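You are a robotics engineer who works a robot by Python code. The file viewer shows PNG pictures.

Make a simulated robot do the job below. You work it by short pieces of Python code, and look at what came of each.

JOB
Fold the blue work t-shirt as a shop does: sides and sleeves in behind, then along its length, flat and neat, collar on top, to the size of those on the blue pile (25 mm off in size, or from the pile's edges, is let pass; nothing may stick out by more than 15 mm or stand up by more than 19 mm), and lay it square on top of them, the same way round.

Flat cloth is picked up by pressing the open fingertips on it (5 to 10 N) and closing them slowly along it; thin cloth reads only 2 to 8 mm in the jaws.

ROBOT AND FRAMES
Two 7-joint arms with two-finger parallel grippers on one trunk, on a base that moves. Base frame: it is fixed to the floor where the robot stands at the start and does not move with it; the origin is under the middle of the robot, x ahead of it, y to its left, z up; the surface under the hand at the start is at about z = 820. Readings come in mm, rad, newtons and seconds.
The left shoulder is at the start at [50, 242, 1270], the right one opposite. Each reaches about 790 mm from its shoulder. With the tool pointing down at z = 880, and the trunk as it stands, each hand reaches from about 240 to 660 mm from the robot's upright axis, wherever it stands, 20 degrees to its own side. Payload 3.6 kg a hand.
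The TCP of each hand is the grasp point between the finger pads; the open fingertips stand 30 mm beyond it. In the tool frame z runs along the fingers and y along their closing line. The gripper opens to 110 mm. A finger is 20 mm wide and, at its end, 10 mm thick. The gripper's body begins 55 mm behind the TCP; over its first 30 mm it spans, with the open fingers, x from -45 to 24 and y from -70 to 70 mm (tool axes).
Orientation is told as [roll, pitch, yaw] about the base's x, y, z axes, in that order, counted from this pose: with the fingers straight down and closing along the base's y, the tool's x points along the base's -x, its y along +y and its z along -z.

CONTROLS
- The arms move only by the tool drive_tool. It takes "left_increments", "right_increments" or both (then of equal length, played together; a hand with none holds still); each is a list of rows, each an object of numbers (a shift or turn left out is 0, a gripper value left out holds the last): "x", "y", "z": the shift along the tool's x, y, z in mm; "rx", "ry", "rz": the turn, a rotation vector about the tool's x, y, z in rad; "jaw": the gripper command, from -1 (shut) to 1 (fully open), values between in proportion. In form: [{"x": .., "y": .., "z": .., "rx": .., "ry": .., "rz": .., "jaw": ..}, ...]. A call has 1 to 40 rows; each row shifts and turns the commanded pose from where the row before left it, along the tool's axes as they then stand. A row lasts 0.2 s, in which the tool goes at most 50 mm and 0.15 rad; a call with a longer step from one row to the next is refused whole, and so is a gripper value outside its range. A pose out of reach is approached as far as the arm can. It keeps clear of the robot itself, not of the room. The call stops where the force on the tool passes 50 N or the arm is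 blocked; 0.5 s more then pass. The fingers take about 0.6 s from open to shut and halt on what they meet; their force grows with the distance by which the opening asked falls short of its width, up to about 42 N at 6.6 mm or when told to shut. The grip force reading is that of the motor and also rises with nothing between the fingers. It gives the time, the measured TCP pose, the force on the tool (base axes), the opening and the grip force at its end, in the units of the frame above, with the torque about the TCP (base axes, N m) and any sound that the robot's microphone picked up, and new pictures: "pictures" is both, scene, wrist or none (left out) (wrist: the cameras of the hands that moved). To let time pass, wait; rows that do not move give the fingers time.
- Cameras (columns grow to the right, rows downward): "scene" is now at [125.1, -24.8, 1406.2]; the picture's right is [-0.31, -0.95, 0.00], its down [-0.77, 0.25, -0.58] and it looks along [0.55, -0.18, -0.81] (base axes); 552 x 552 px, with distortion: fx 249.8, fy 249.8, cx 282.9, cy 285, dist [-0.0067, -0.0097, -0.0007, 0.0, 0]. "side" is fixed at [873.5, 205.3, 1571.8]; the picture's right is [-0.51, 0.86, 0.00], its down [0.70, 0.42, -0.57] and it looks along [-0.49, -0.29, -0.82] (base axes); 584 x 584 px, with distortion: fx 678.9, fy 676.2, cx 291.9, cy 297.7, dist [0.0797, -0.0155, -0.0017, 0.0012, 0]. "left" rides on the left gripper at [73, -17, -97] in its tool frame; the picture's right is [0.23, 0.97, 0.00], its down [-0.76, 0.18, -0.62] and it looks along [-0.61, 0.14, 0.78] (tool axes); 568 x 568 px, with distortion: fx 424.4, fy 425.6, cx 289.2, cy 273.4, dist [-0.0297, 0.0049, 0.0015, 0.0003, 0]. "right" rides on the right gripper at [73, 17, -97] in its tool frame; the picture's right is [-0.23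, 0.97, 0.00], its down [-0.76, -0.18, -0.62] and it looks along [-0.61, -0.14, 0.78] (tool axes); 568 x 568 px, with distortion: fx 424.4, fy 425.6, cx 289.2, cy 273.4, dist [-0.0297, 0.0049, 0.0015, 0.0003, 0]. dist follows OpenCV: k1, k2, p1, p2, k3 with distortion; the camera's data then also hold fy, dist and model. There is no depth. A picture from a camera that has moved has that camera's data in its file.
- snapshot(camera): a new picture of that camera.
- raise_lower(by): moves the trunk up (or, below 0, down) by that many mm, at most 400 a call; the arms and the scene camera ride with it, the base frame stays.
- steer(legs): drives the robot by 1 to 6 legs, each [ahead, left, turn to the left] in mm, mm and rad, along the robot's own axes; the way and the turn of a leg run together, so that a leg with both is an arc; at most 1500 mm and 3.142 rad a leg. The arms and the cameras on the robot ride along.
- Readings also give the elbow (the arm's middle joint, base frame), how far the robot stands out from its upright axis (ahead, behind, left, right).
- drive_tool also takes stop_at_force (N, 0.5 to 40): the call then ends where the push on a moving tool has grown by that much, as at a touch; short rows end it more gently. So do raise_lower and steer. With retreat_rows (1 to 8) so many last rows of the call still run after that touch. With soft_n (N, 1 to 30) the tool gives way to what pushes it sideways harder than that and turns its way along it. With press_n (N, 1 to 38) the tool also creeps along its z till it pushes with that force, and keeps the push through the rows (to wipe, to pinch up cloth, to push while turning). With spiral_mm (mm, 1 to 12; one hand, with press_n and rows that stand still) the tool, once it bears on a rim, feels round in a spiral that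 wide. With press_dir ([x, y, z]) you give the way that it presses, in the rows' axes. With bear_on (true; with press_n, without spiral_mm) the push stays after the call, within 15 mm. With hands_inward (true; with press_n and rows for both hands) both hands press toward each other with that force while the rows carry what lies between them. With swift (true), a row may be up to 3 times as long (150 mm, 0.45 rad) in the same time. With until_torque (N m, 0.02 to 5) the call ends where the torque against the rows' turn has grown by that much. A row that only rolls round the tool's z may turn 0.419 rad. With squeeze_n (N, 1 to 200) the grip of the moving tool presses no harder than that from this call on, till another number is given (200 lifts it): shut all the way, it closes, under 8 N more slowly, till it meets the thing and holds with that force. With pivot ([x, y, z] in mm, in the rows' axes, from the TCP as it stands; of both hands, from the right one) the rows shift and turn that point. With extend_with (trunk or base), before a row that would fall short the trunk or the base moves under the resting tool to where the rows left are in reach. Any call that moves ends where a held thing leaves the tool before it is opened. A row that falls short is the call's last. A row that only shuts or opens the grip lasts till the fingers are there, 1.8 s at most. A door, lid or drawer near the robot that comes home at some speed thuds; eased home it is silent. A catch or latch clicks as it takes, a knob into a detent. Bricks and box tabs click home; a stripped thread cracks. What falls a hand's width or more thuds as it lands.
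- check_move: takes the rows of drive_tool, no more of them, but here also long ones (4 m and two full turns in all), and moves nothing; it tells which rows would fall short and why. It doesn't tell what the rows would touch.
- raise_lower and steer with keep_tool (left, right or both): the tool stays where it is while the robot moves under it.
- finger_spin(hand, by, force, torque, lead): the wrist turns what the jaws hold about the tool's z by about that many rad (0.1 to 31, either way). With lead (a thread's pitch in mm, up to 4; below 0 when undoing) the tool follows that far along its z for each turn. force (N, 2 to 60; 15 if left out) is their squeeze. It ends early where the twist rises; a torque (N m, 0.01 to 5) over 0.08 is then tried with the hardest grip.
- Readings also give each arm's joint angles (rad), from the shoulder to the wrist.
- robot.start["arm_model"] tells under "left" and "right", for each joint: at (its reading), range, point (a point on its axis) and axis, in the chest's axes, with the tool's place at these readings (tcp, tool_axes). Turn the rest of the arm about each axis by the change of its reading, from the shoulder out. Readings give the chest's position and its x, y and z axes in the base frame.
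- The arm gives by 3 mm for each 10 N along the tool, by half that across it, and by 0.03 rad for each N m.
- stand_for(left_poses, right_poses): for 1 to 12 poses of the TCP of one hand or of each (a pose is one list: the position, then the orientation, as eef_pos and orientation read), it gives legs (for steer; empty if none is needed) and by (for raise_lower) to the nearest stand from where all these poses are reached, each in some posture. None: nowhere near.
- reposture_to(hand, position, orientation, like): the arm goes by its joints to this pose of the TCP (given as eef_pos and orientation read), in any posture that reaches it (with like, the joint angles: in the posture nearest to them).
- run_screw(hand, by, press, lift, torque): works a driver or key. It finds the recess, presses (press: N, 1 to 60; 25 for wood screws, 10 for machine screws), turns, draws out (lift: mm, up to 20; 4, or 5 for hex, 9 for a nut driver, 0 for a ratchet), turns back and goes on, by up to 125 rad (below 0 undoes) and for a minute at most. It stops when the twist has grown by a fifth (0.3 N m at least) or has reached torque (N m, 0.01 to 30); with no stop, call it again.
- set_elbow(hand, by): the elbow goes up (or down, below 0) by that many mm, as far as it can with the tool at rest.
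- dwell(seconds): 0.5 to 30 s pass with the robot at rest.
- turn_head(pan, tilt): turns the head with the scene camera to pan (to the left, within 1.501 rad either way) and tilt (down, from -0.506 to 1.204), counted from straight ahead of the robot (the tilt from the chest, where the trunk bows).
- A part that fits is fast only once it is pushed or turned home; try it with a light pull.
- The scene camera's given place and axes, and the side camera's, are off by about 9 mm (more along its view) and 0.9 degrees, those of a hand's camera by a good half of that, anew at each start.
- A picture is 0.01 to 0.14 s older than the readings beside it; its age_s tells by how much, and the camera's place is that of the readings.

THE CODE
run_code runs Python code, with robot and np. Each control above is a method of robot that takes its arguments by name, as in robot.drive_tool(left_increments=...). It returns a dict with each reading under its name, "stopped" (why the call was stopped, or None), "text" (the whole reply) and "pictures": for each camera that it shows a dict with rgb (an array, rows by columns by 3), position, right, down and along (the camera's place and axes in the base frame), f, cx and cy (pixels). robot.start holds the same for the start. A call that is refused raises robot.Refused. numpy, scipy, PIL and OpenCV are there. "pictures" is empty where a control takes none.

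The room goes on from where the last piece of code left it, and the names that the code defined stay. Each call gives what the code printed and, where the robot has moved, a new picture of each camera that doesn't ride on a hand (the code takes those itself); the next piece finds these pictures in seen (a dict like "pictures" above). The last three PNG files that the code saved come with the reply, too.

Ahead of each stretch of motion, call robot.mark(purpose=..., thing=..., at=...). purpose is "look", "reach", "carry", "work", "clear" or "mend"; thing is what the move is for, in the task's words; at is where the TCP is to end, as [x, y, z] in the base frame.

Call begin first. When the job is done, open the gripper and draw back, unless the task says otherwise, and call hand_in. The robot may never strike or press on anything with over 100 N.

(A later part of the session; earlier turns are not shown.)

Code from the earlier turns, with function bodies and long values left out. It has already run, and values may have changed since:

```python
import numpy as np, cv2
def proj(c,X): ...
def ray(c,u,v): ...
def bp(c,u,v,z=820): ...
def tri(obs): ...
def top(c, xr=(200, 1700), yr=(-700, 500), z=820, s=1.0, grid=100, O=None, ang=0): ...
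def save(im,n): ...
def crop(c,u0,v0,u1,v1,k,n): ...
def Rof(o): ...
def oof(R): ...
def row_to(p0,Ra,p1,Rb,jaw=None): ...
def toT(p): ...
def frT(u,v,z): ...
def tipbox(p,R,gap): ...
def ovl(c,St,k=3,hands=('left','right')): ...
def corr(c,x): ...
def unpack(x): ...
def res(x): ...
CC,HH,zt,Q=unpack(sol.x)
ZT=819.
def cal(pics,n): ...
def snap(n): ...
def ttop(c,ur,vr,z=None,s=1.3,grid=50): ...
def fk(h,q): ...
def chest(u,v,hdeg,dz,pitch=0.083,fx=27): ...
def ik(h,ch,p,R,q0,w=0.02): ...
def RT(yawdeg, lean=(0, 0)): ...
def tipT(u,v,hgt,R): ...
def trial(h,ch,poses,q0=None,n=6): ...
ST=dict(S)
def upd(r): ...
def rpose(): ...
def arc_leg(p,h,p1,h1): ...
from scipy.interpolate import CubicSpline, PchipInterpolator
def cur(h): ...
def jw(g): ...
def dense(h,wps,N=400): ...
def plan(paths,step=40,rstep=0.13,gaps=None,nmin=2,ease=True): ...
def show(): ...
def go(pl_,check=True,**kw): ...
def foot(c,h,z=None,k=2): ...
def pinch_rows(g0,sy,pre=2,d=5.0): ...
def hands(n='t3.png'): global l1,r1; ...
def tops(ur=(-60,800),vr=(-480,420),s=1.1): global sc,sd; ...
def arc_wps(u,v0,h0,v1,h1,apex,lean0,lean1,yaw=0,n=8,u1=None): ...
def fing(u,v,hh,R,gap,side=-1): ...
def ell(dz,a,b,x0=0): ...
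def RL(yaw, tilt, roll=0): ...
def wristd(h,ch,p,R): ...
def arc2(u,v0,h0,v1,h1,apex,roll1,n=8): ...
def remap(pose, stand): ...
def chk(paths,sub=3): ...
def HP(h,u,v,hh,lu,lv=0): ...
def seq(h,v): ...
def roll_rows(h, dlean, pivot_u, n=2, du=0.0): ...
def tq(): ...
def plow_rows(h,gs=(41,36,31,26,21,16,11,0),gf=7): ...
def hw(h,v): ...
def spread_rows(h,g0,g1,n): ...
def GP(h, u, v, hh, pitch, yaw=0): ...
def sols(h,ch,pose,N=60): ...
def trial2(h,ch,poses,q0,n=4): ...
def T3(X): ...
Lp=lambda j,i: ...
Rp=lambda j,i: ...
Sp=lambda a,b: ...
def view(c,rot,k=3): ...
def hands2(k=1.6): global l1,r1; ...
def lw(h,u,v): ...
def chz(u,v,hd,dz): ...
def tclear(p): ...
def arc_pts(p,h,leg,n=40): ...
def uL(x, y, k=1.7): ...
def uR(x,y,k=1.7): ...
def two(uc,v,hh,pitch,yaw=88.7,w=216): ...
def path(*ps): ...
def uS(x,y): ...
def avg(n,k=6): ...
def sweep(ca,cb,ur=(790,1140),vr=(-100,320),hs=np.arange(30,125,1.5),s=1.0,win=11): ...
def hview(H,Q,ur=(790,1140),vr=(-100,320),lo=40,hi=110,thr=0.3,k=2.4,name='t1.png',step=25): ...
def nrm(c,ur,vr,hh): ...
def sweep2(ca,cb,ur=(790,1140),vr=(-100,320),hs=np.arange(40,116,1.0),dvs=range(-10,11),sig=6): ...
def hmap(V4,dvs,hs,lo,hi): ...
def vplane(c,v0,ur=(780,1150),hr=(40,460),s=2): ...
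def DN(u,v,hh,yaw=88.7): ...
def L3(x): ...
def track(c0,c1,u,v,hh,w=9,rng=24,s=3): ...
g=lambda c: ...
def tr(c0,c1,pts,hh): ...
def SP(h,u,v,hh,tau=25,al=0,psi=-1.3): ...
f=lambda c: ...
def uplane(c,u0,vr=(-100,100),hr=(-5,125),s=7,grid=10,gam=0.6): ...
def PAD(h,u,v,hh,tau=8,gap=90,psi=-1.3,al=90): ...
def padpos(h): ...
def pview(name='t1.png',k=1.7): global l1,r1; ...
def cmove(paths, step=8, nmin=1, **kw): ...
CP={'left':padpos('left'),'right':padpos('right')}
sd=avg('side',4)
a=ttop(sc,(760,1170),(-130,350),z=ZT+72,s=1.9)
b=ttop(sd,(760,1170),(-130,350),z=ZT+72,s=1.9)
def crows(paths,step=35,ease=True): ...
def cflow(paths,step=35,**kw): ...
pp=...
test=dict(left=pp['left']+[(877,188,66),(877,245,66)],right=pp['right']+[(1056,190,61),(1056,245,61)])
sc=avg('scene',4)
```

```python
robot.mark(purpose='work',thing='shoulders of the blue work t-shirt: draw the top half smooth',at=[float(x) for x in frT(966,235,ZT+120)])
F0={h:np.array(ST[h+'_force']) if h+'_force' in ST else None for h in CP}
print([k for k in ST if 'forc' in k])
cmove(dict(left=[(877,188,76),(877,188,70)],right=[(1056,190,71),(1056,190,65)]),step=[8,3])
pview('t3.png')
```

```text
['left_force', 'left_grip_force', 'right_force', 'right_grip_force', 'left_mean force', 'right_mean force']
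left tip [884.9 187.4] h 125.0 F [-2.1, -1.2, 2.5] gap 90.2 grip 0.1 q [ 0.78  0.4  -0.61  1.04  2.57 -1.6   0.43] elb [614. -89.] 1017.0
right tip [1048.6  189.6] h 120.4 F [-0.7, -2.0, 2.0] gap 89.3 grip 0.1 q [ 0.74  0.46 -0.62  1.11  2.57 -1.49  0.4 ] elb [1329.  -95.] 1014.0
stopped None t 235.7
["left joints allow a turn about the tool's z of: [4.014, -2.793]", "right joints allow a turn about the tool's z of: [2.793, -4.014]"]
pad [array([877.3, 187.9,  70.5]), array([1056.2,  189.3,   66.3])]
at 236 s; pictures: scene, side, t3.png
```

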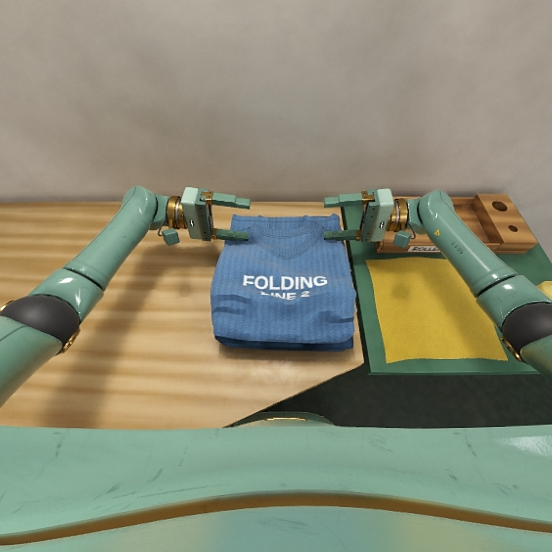

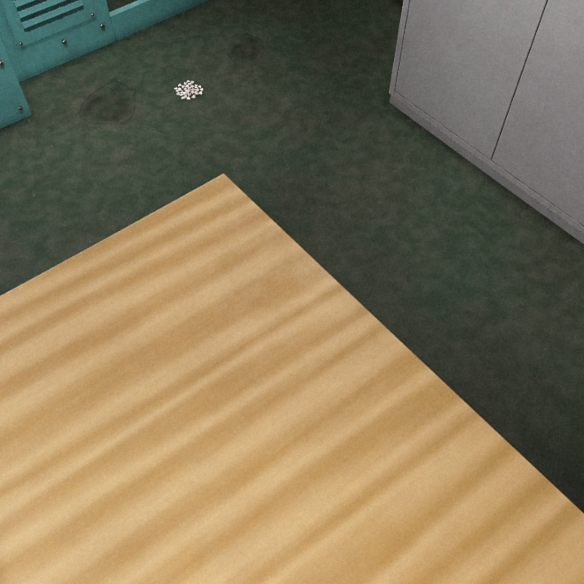

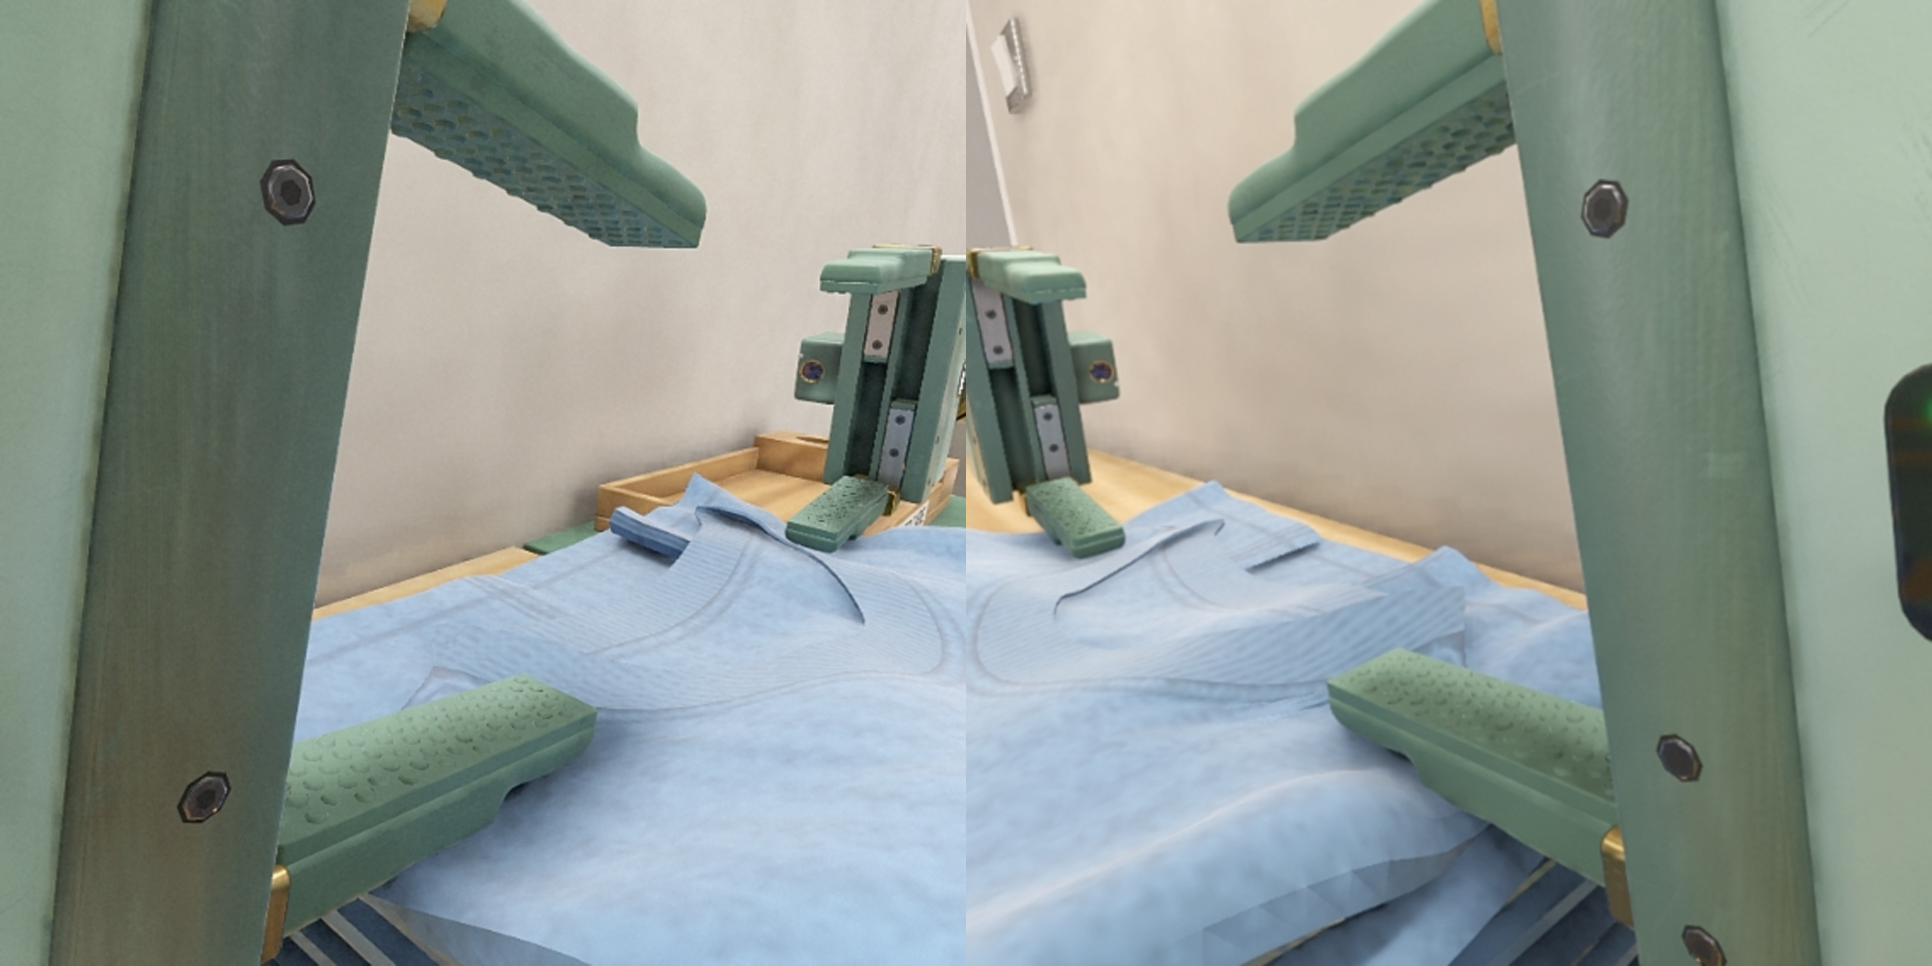

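```python
s0=avg('scene',4)
cmove(dict(left=[(877,188,68.8),(877.4,208,68.8)],right=[(1056,190,64.8),(1056.4,210,64.8)]),step=[3,4])
s1=avg('scene',4)
save(np.hstack([ttop(c,(760,1170),(-130,350),z=ZT+72,s=1.9) for c in (s0,s1)]),'t1.png'); pview('t3.png')
```

```text
left tip [885.  206.3] h 124.0 F [-2.4, -2.1, 2.9] gap 90.2 grip 0.0 q [ 0.86  0.35 -0.61  0.89  2.59 -1.66  0.41] elb [629. -70.] 1029.0
right tip [1048.6  208.9] h 119.3 F [-1.2, -2.1, -0.4] gap 89.5 grip 0.0 q [ 0.81  0.41 -0.62  0.97  2.59 -1.56  0.39] elb [1313.  -76.] 1023.0
stopped None t 237.5
["left joints allow a turn about the tool's z of: [3.665, -2.618]", "right joints allow a turn about the tool's z of: [2.793, -3.84]"]
pad [array([877.3, 206.6,  69.5]), array([1056.3,  208.6,   65.1])]
at 238 s; pictures: scene, side, t1.png, t3.png
```

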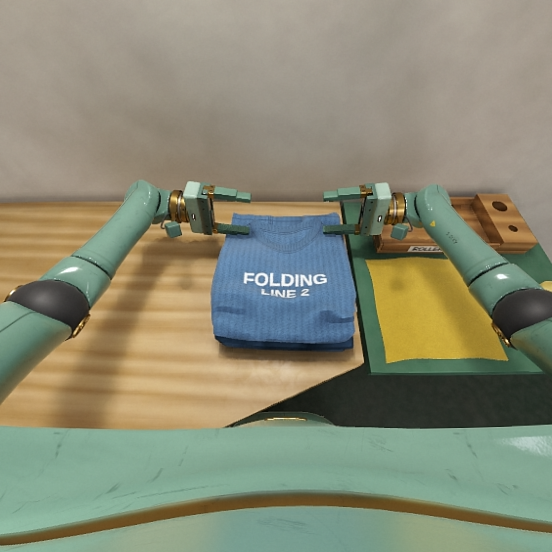

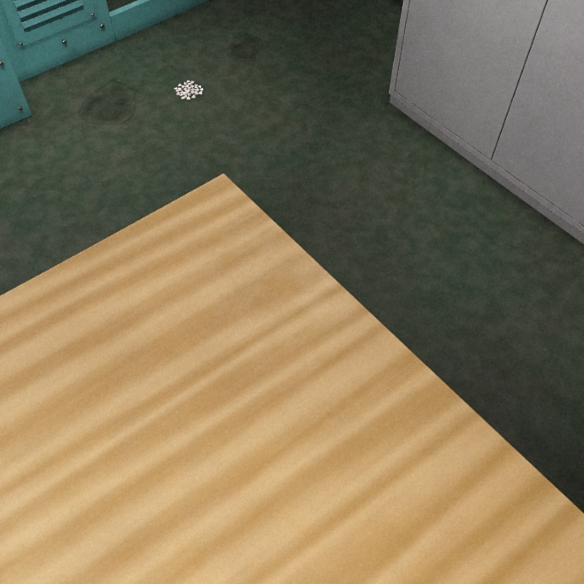

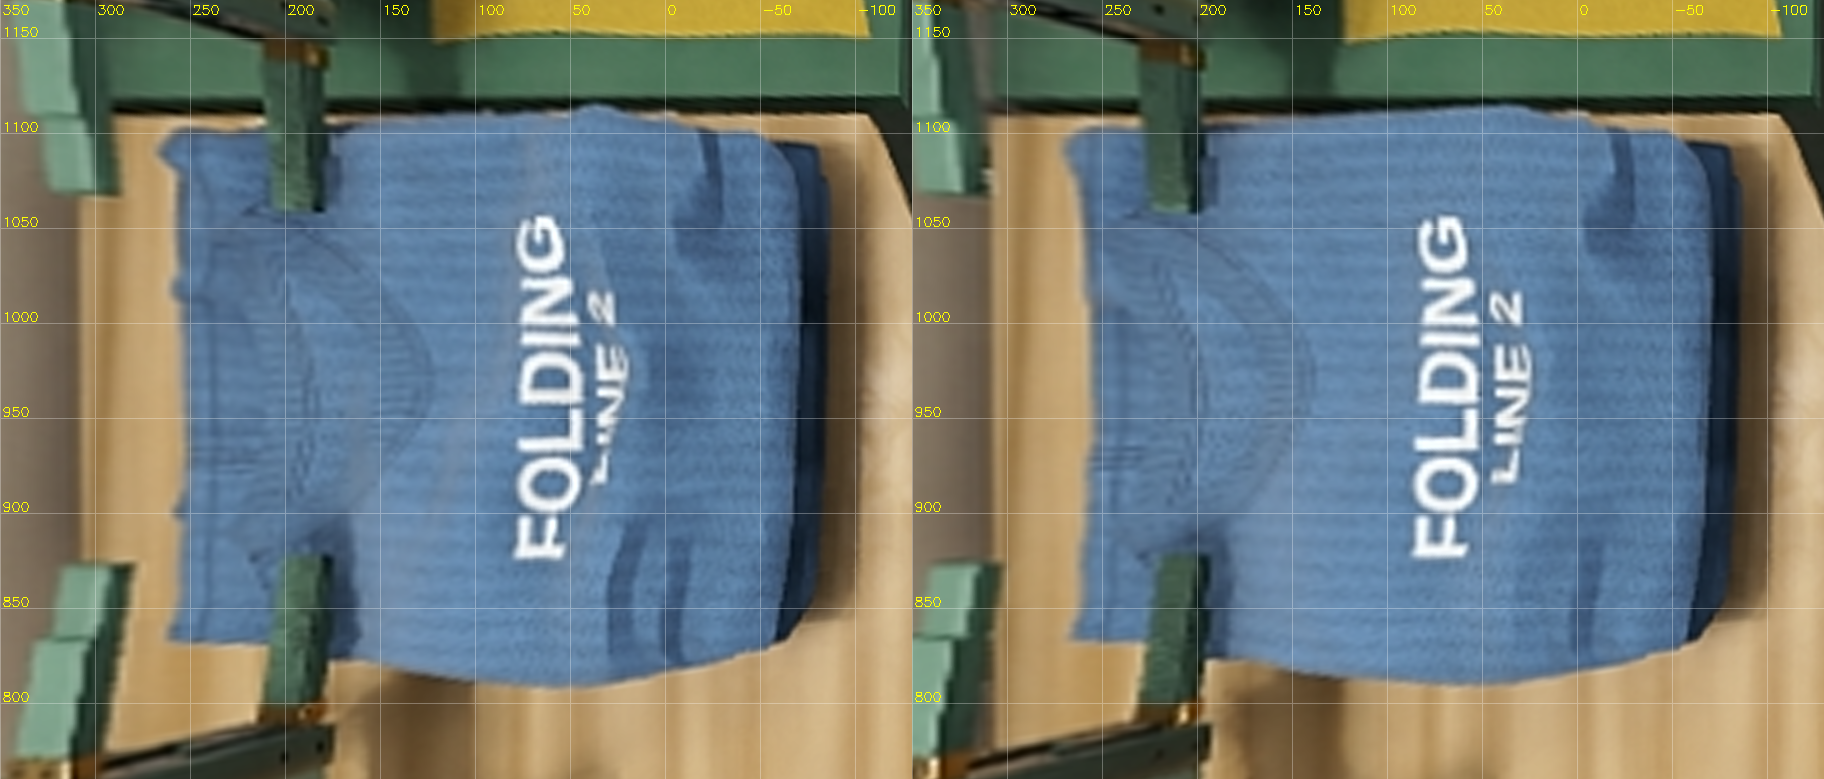

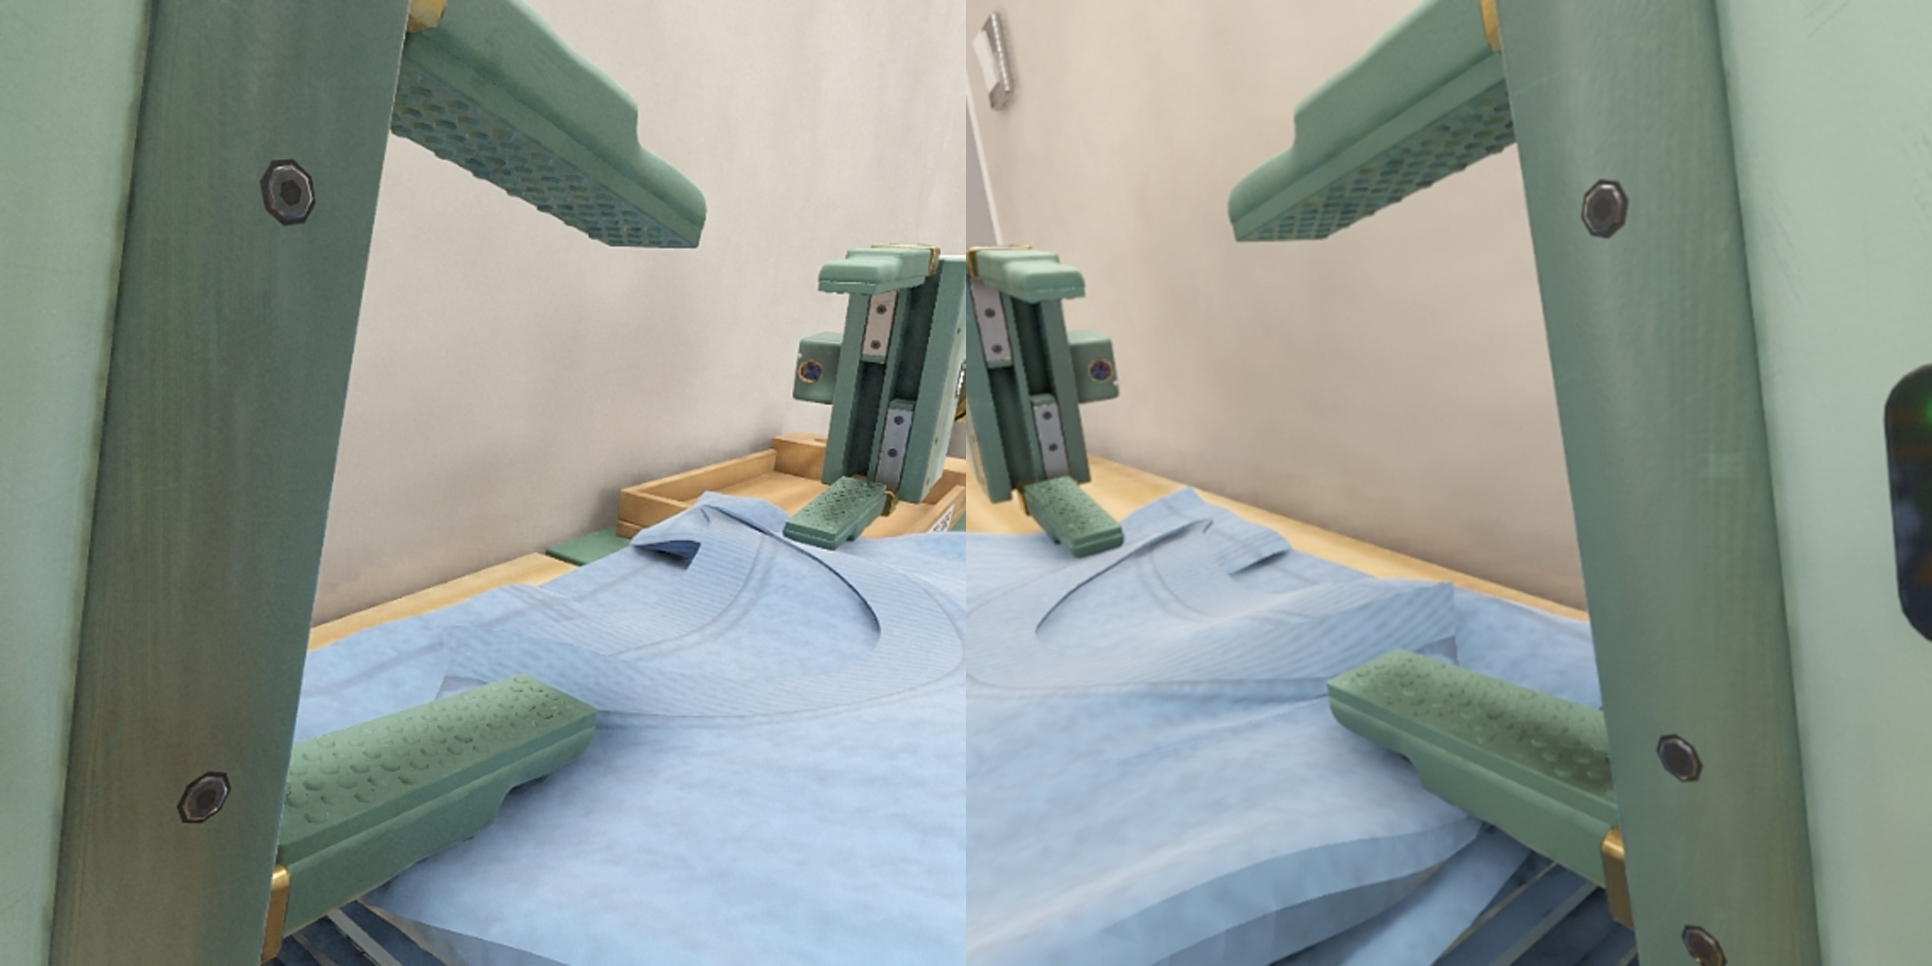

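```python
cmove(dict(left=[(877.9,228,68.4)],right=[(1056.9,230,63.0)]),step=4)
s2=avg('scene',4)
save(np.hstack([ttop(c,(760,1170),(-130,350),z=ZT+72,s=1.9) for c in (s1,s2)]),'t1.png'); pview('t3.png')
```

```text
left tip [885.5 225.9] h 123.3 F [-2.7, -2.3, 2.9] gap 90.2 grip 0.1 q [ 0.93  0.26 -0.52  0.7   2.54 -1.78  0.41] elb [654. -50.] 1041.0
right tip [1049.3  228.4] h 117.3 F [-1.2, -2.3, -0.3] gap 89.5 grip 0.0 q [ 0.87  0.32 -0.53  0.8   2.54 -1.68  0.4 ] elb [1289.  -59.] 1029.9
stopped None t 239.3
["left joints allow a turn about the tool's z of: [3.665, -2.618]", "right joints allow a turn about the tool's z of: [2.793, -3.665]"]
pad [array([877.8, 226.2,  68.8]), array([1057. ,  228.1,   63.1])]
at 239 s; pictures: scene, side, t1.png, t3.png
```

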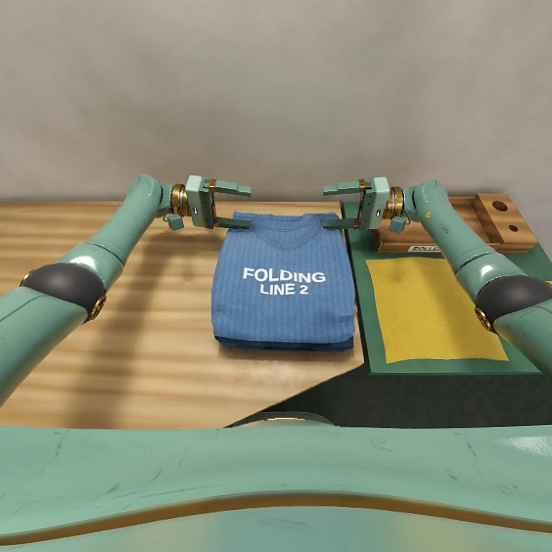

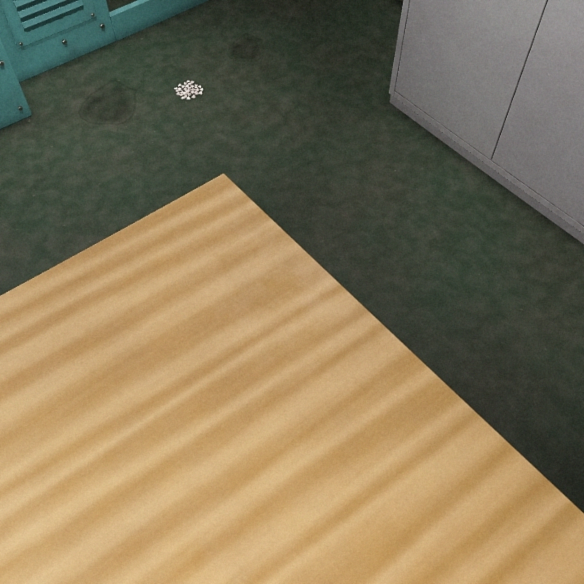

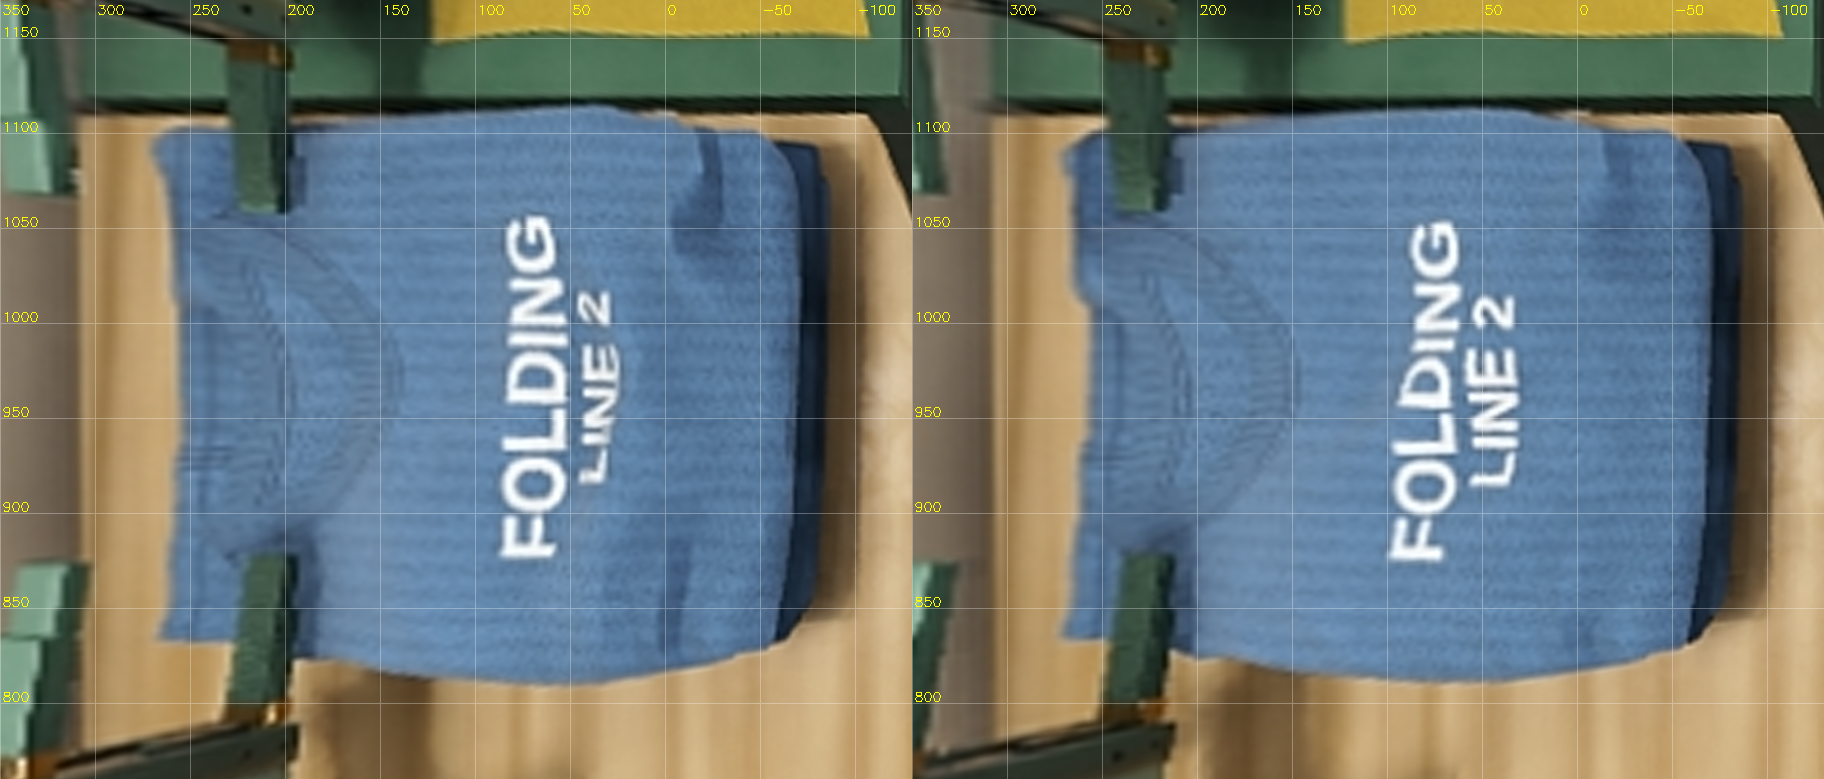

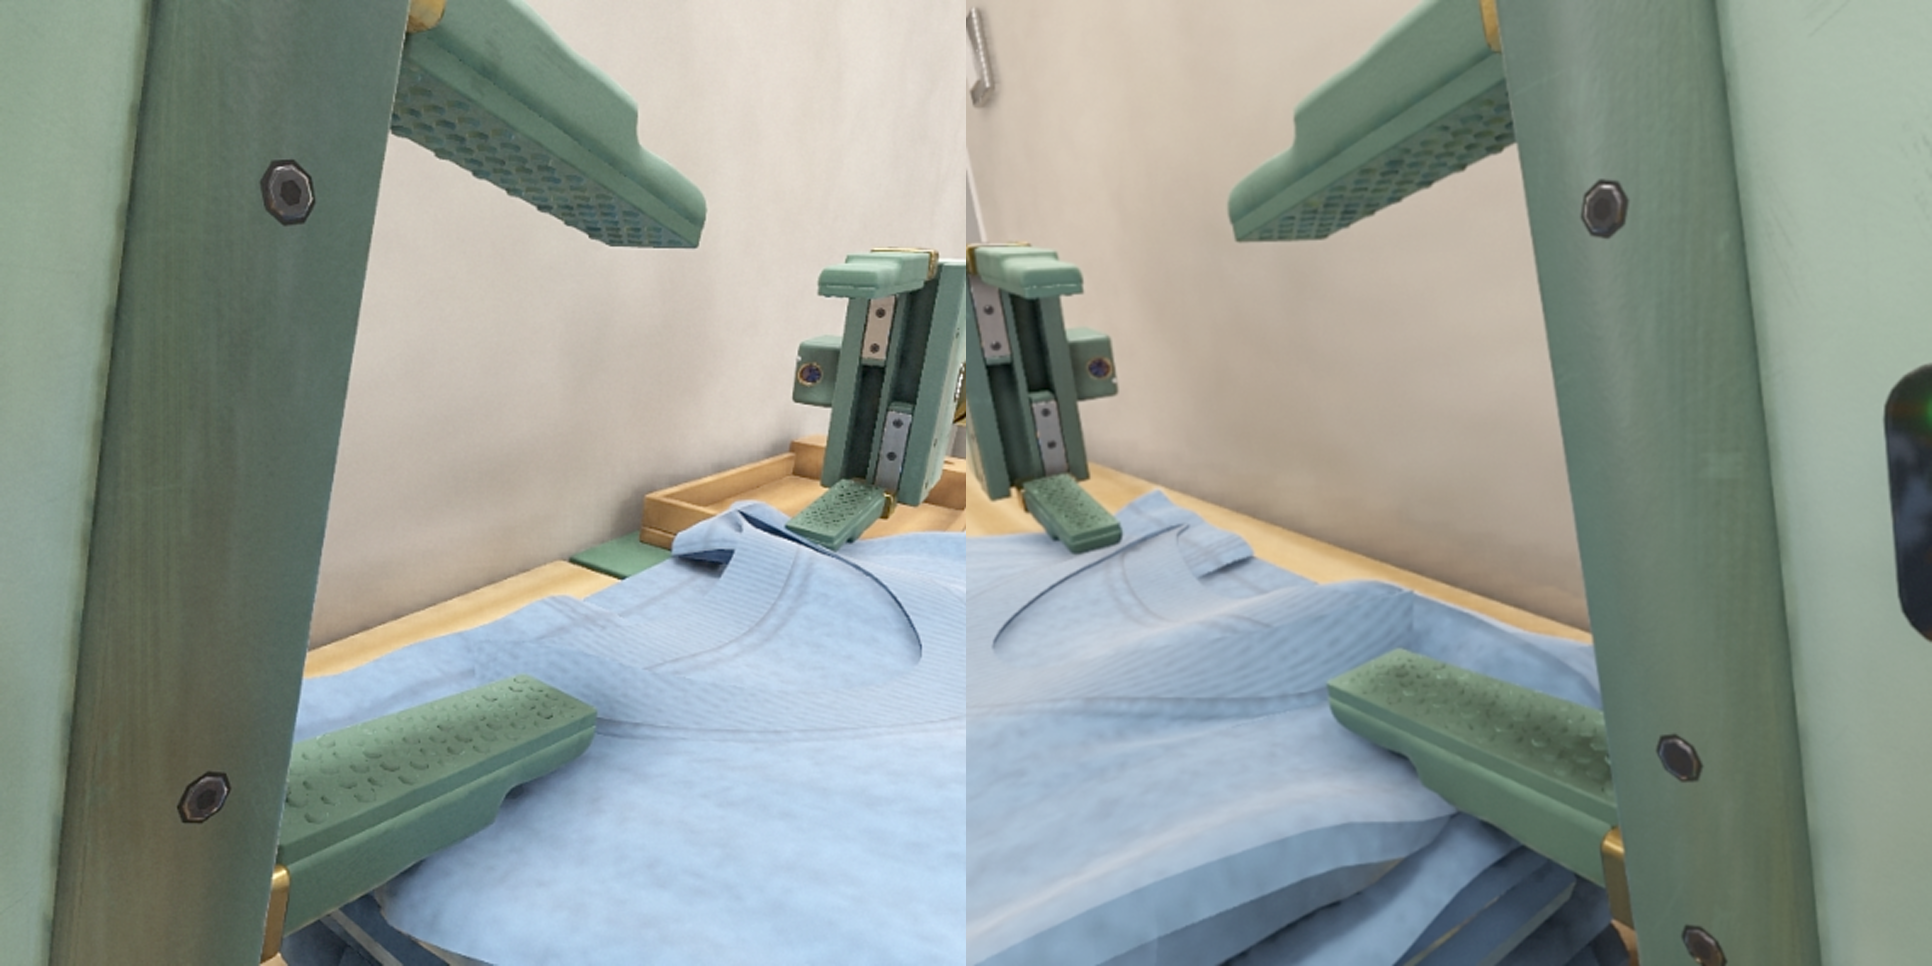

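```python
l1,r1=avg('left',6),avg('right',6)
def rview(c,side,box,k=4,gam=1.2):
    im=np.rot90(c['rgb'],-1 if side=='left' else 1); x0,y0,x1,y1=box
    im=cv2.resize(np.ascontiguousarray(im[y0:y1,x0:x1]),None,fx=k,fy=k,interpolation=cv2.INTER_CUBIC).astype(np.float32)
    g=cv2.GaussianBlur(im,(0,0),25); im=np.clip(g+1.8*(im-g),0,255); im=np.clip((im/255.)**gam*255,0,255).astype(np.uint8)
    for x in range((x0//20+1)*20,x1,20): cv2.putText(im,str(x),(int((x-x0)*k),12),0,0.45,(255,0,0),1); cv2.line(im,(int((x-x0+.5)*k),14),(int((x-x0+.5)*k),24),(255,0,0),1)
    for y in range((y0//20+1)*20,y1,20): cv2.putText(im,str(y),(0,int((y-y0)*k)),0,0.45,(255,0,0),1); cv2.line(im,(28,int((y-y0+.5)*k)),(40,int((y-y0+.5)*k)),(255,0,0),1)
    return im
save(rview(l1,'left',(150,260,568,568),4),'t1.png'); save(rview(r1,'right',(0,260,418,568),4),'t2.png')
```

```text
at 239 s; pictures: t1.png, t2.png
```

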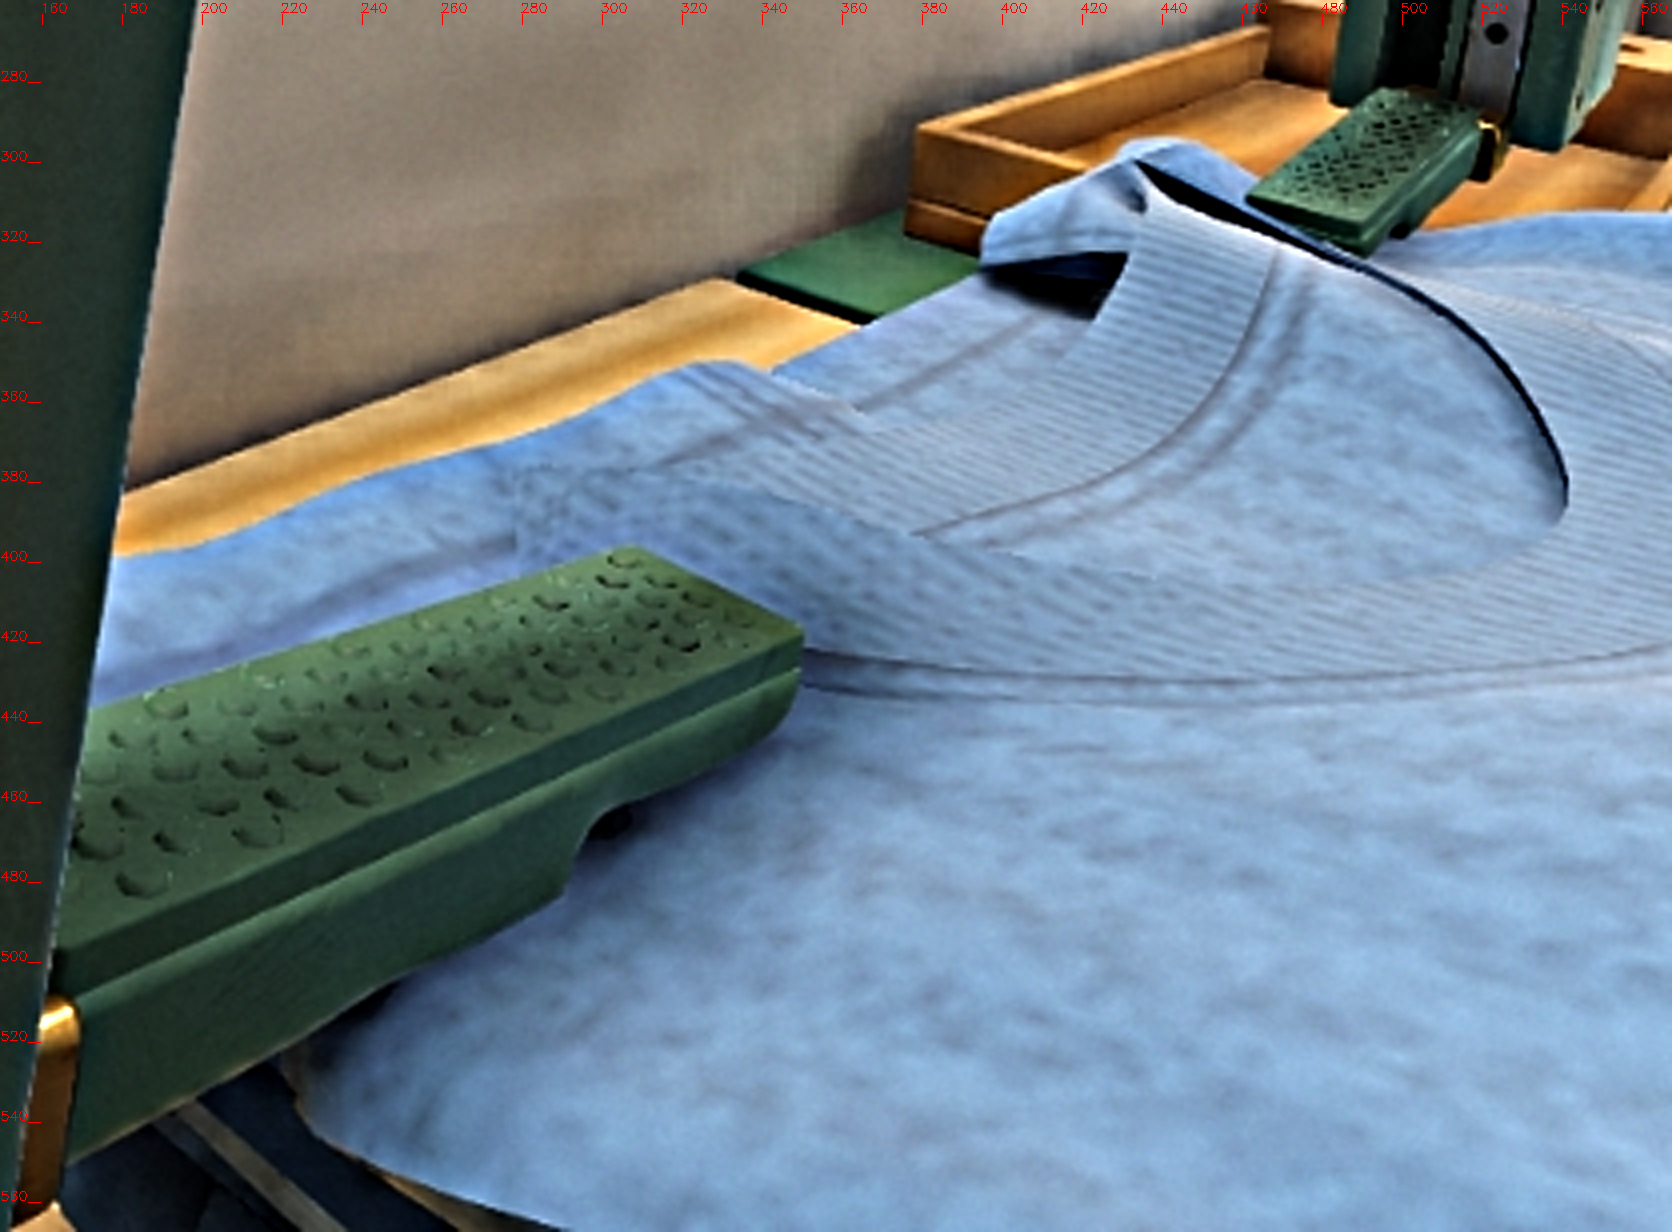

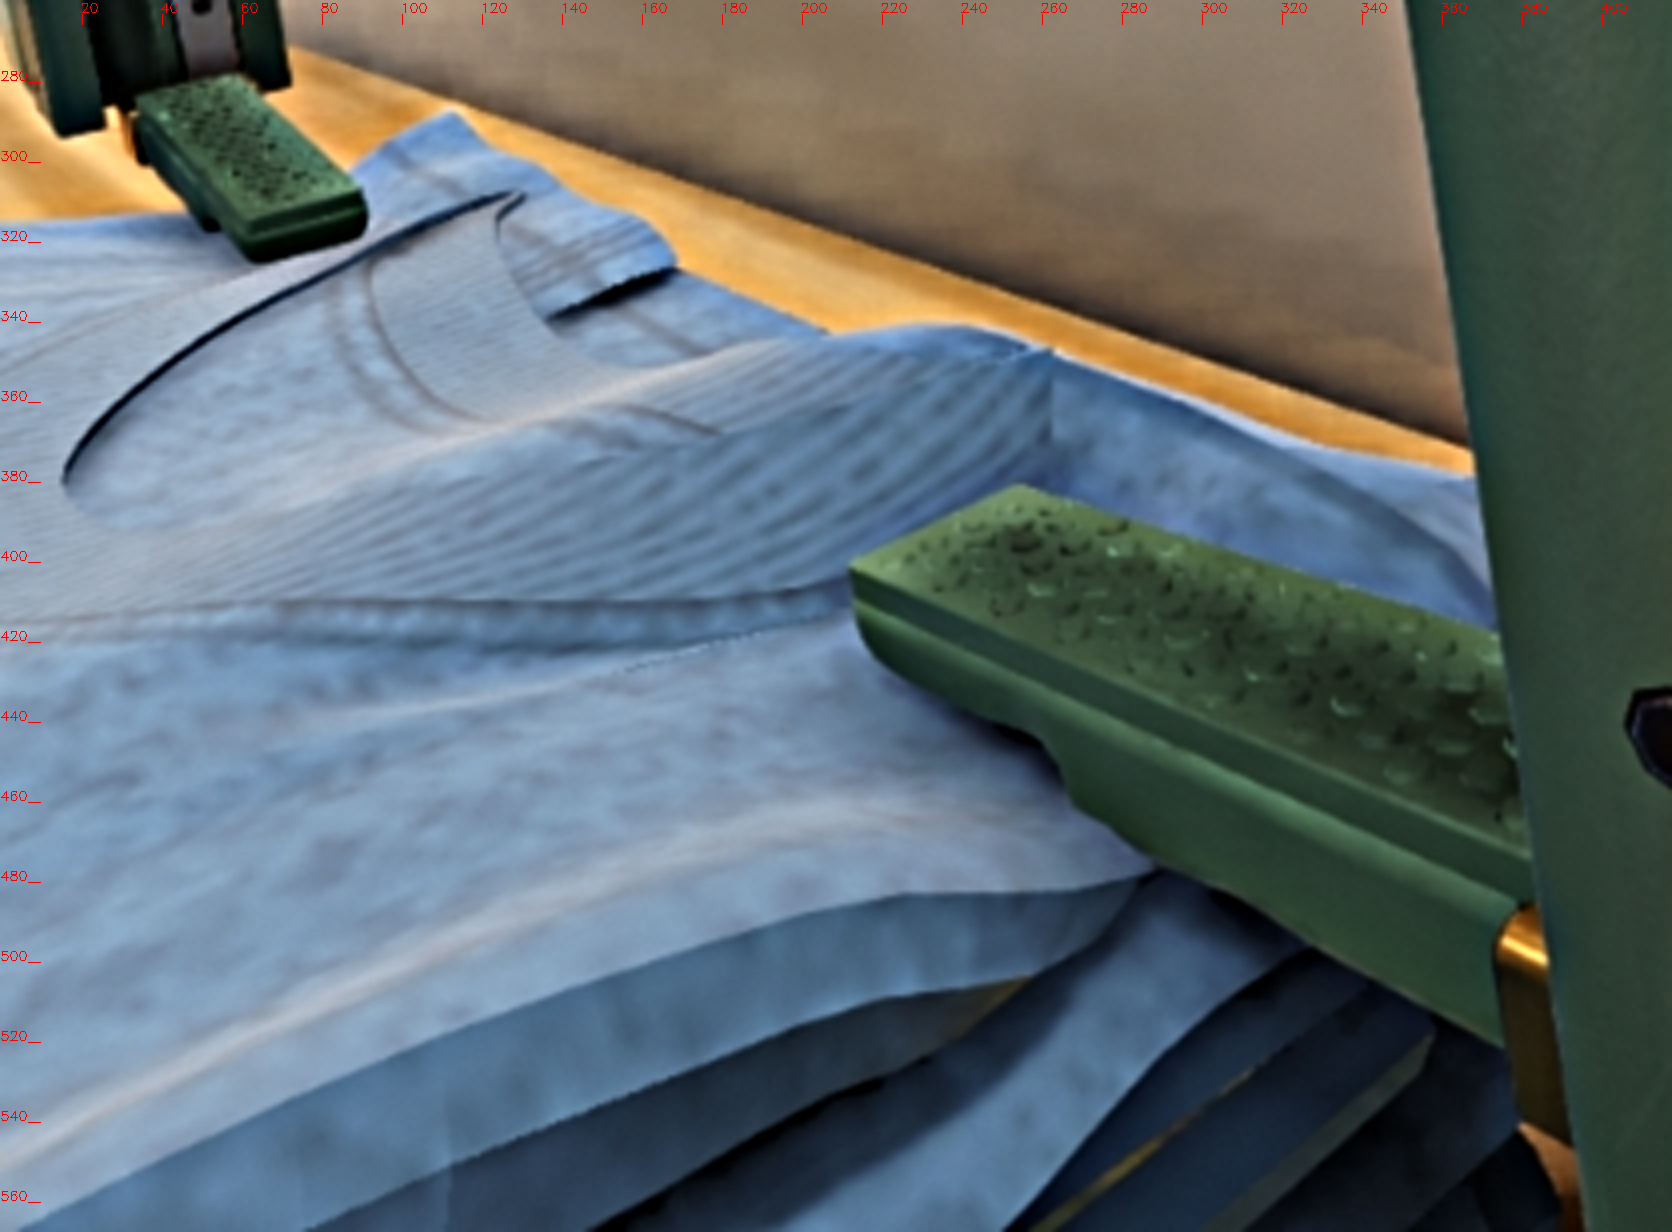

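```python
def tr2(a,b):
    X,e=tri([(l1,a[1],567-a[0]),(r1,567-b[1],b[0])]); return T3(X),[list(x) for x in e]
for n,a,b in [('R tip',(434,300),(262,347)),('L tip',(277,378),(130,308)),('L flap hem',(342,353),(168,327)),('R flap hem',(395,326),(207,343)),('neck front',(541,385),(16,380))]:
    print(n,tr2(a,b))
def bL(a,h): return T3(bp(l1,a[1],567-a[0],ZT+h))
def bR(b,h): return T3(bp(r1,567-b[1],b[0],ZT+h))
print('L hem corner',[bR((112,288),h) for h in (65,70,75,80)])
print('R shoulder edge',[bR((340,385),h) for h in (65,70,75)])
print('R hem',[bR((350,376),h) for h in (65,70,75)])
print('L shoulder edge',[bL((220,412),h) for h in (65,70,75)])
```

```text
R tip (array([1045.5,  251.6,   82.4]), [[np.float64(3.7), np.float64(-1.7)], [np.float64(6.3), np.float64(2.5)]])
L tip (array([891.8, 259.3,  68.7]), [[np.float64(10.8), np.float64(-4.8)], [np.float64(6.5), np.float64(3.3)]])
L flap hem (array([945.1, 260. ,  66.1]), [[np.float64(7.4), np.float64(-3.6)], [np.float64(6.4), np.float64(3.2)]])
R flap hem (array([997.3, 255.2,  71.3]), [[np.float64(6.3), np.float64(-3.2)], [np.float64(7.8), np.float64(3.7)]])
neck front (array([976.7, 172. ,  74.4]), [[np.float64(1.7), np.float64(-3.2)], [np.float64(1.9), np.float64(3.6)]])
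L hem corner [array([823.2, 269.6,  65. ]), array([843.6, 262.7,  70. ]), array([863.9, 255.9,  75. ]), array([884.2, 249. ,  80. ])]
R shoulder edge [array([1072. ,  266.6,   65. ]), array([1077.9,  259.9,   70. ]), array([1083.8,  253.2,   75. ])]
R hem [array([1070.4,  274.8,   65. ]), array([1076.4,  267.7,   70. ]), array([1082.4,  260.5,   75. ])]
L shoulder edge [array([864.3, 267.4,  65. ]), array([858.6, 261.3,  70. ]), array([852.9, 255.3,  75. ])]
at 239 s; pictures: none, as the robot has not moved
```

```python
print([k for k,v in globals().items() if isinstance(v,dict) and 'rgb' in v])
c0=corr(robot.start['pictures']['side'],CC['side'])
im=ttop(c0,(-300,800),(-350,420),z=ZT+2,s=1.5); print(im.shape); save(im,'t1.png')
```

```text
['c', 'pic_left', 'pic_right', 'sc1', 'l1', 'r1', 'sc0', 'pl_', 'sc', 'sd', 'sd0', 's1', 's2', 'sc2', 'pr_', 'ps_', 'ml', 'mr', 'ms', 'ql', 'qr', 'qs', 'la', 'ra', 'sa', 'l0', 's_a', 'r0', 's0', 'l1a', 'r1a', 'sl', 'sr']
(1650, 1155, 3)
at 239 s; pictures: t1.png
```

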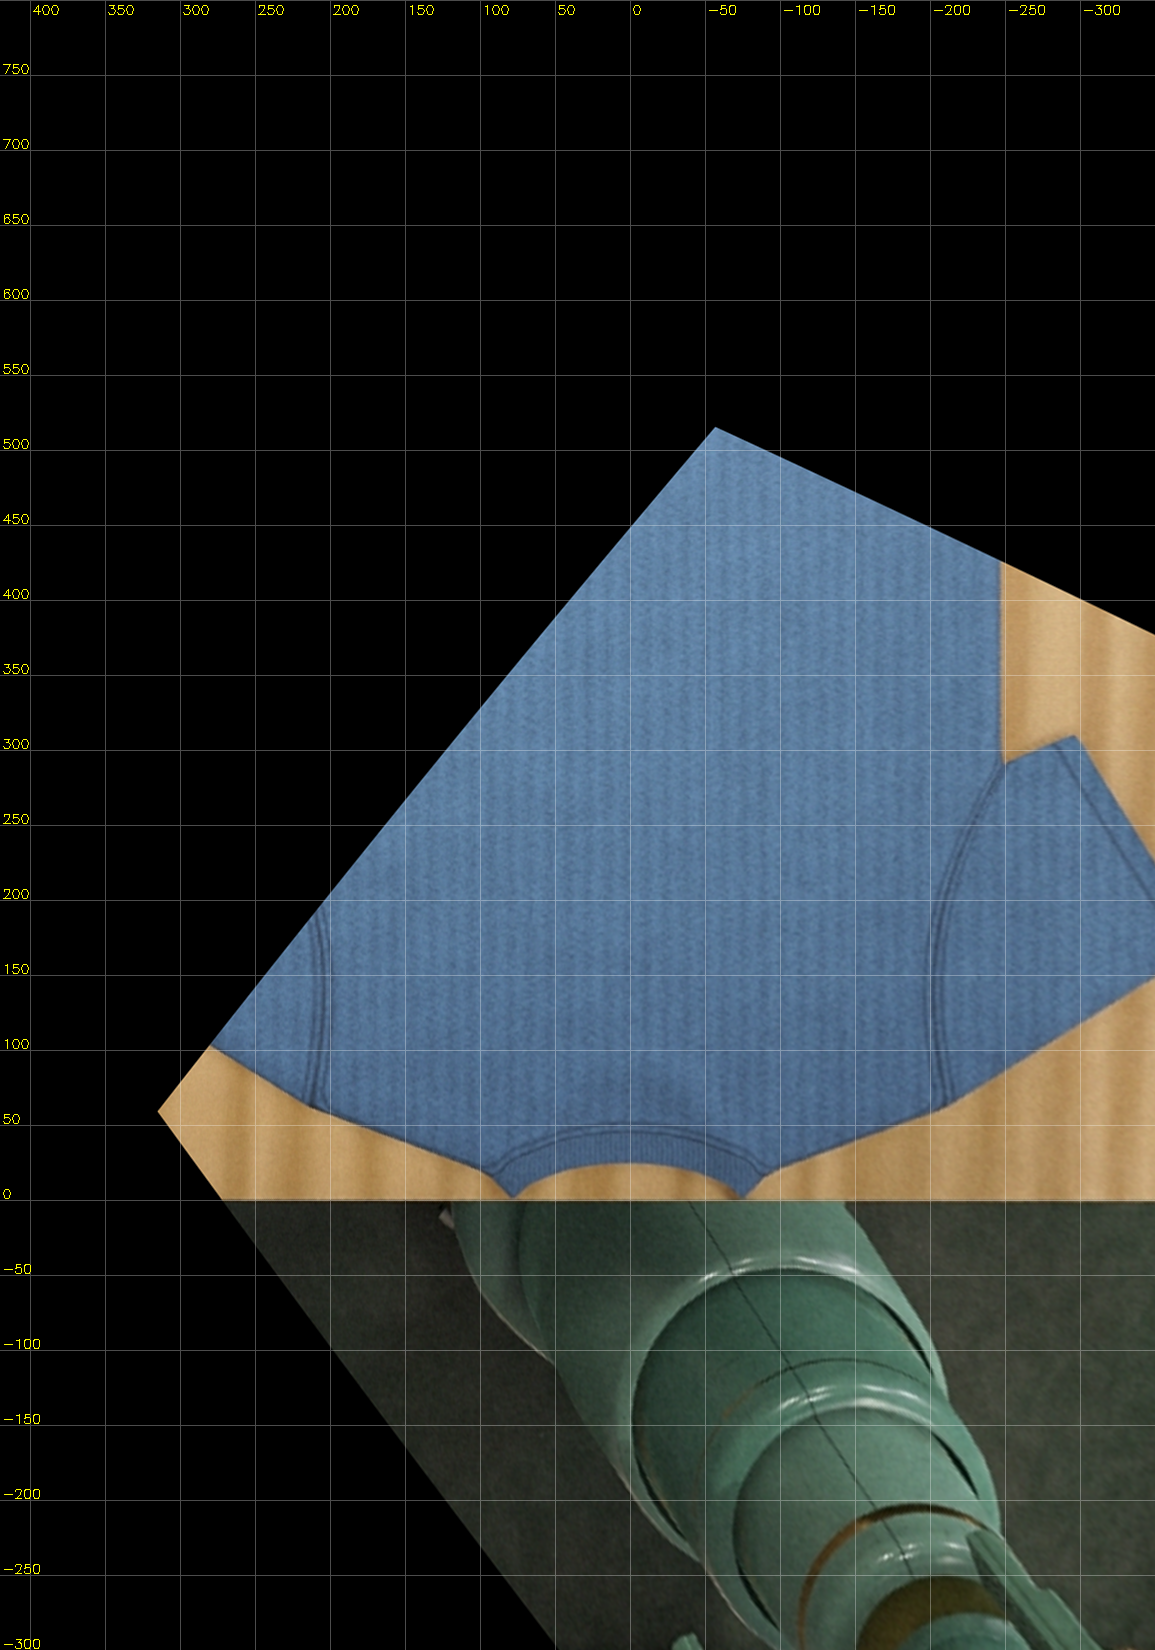

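```python
c0=corr(robot.start['pictures']['scene'],CC['scene'])
im=ttop(c0,(-50,1150),(-420,420),z=ZT+2,s=1.3); print(im.shape); save(im,'t1.png')
```

```text
(1561, 1092, 3)
at 239 s; pictures: t1.png
```

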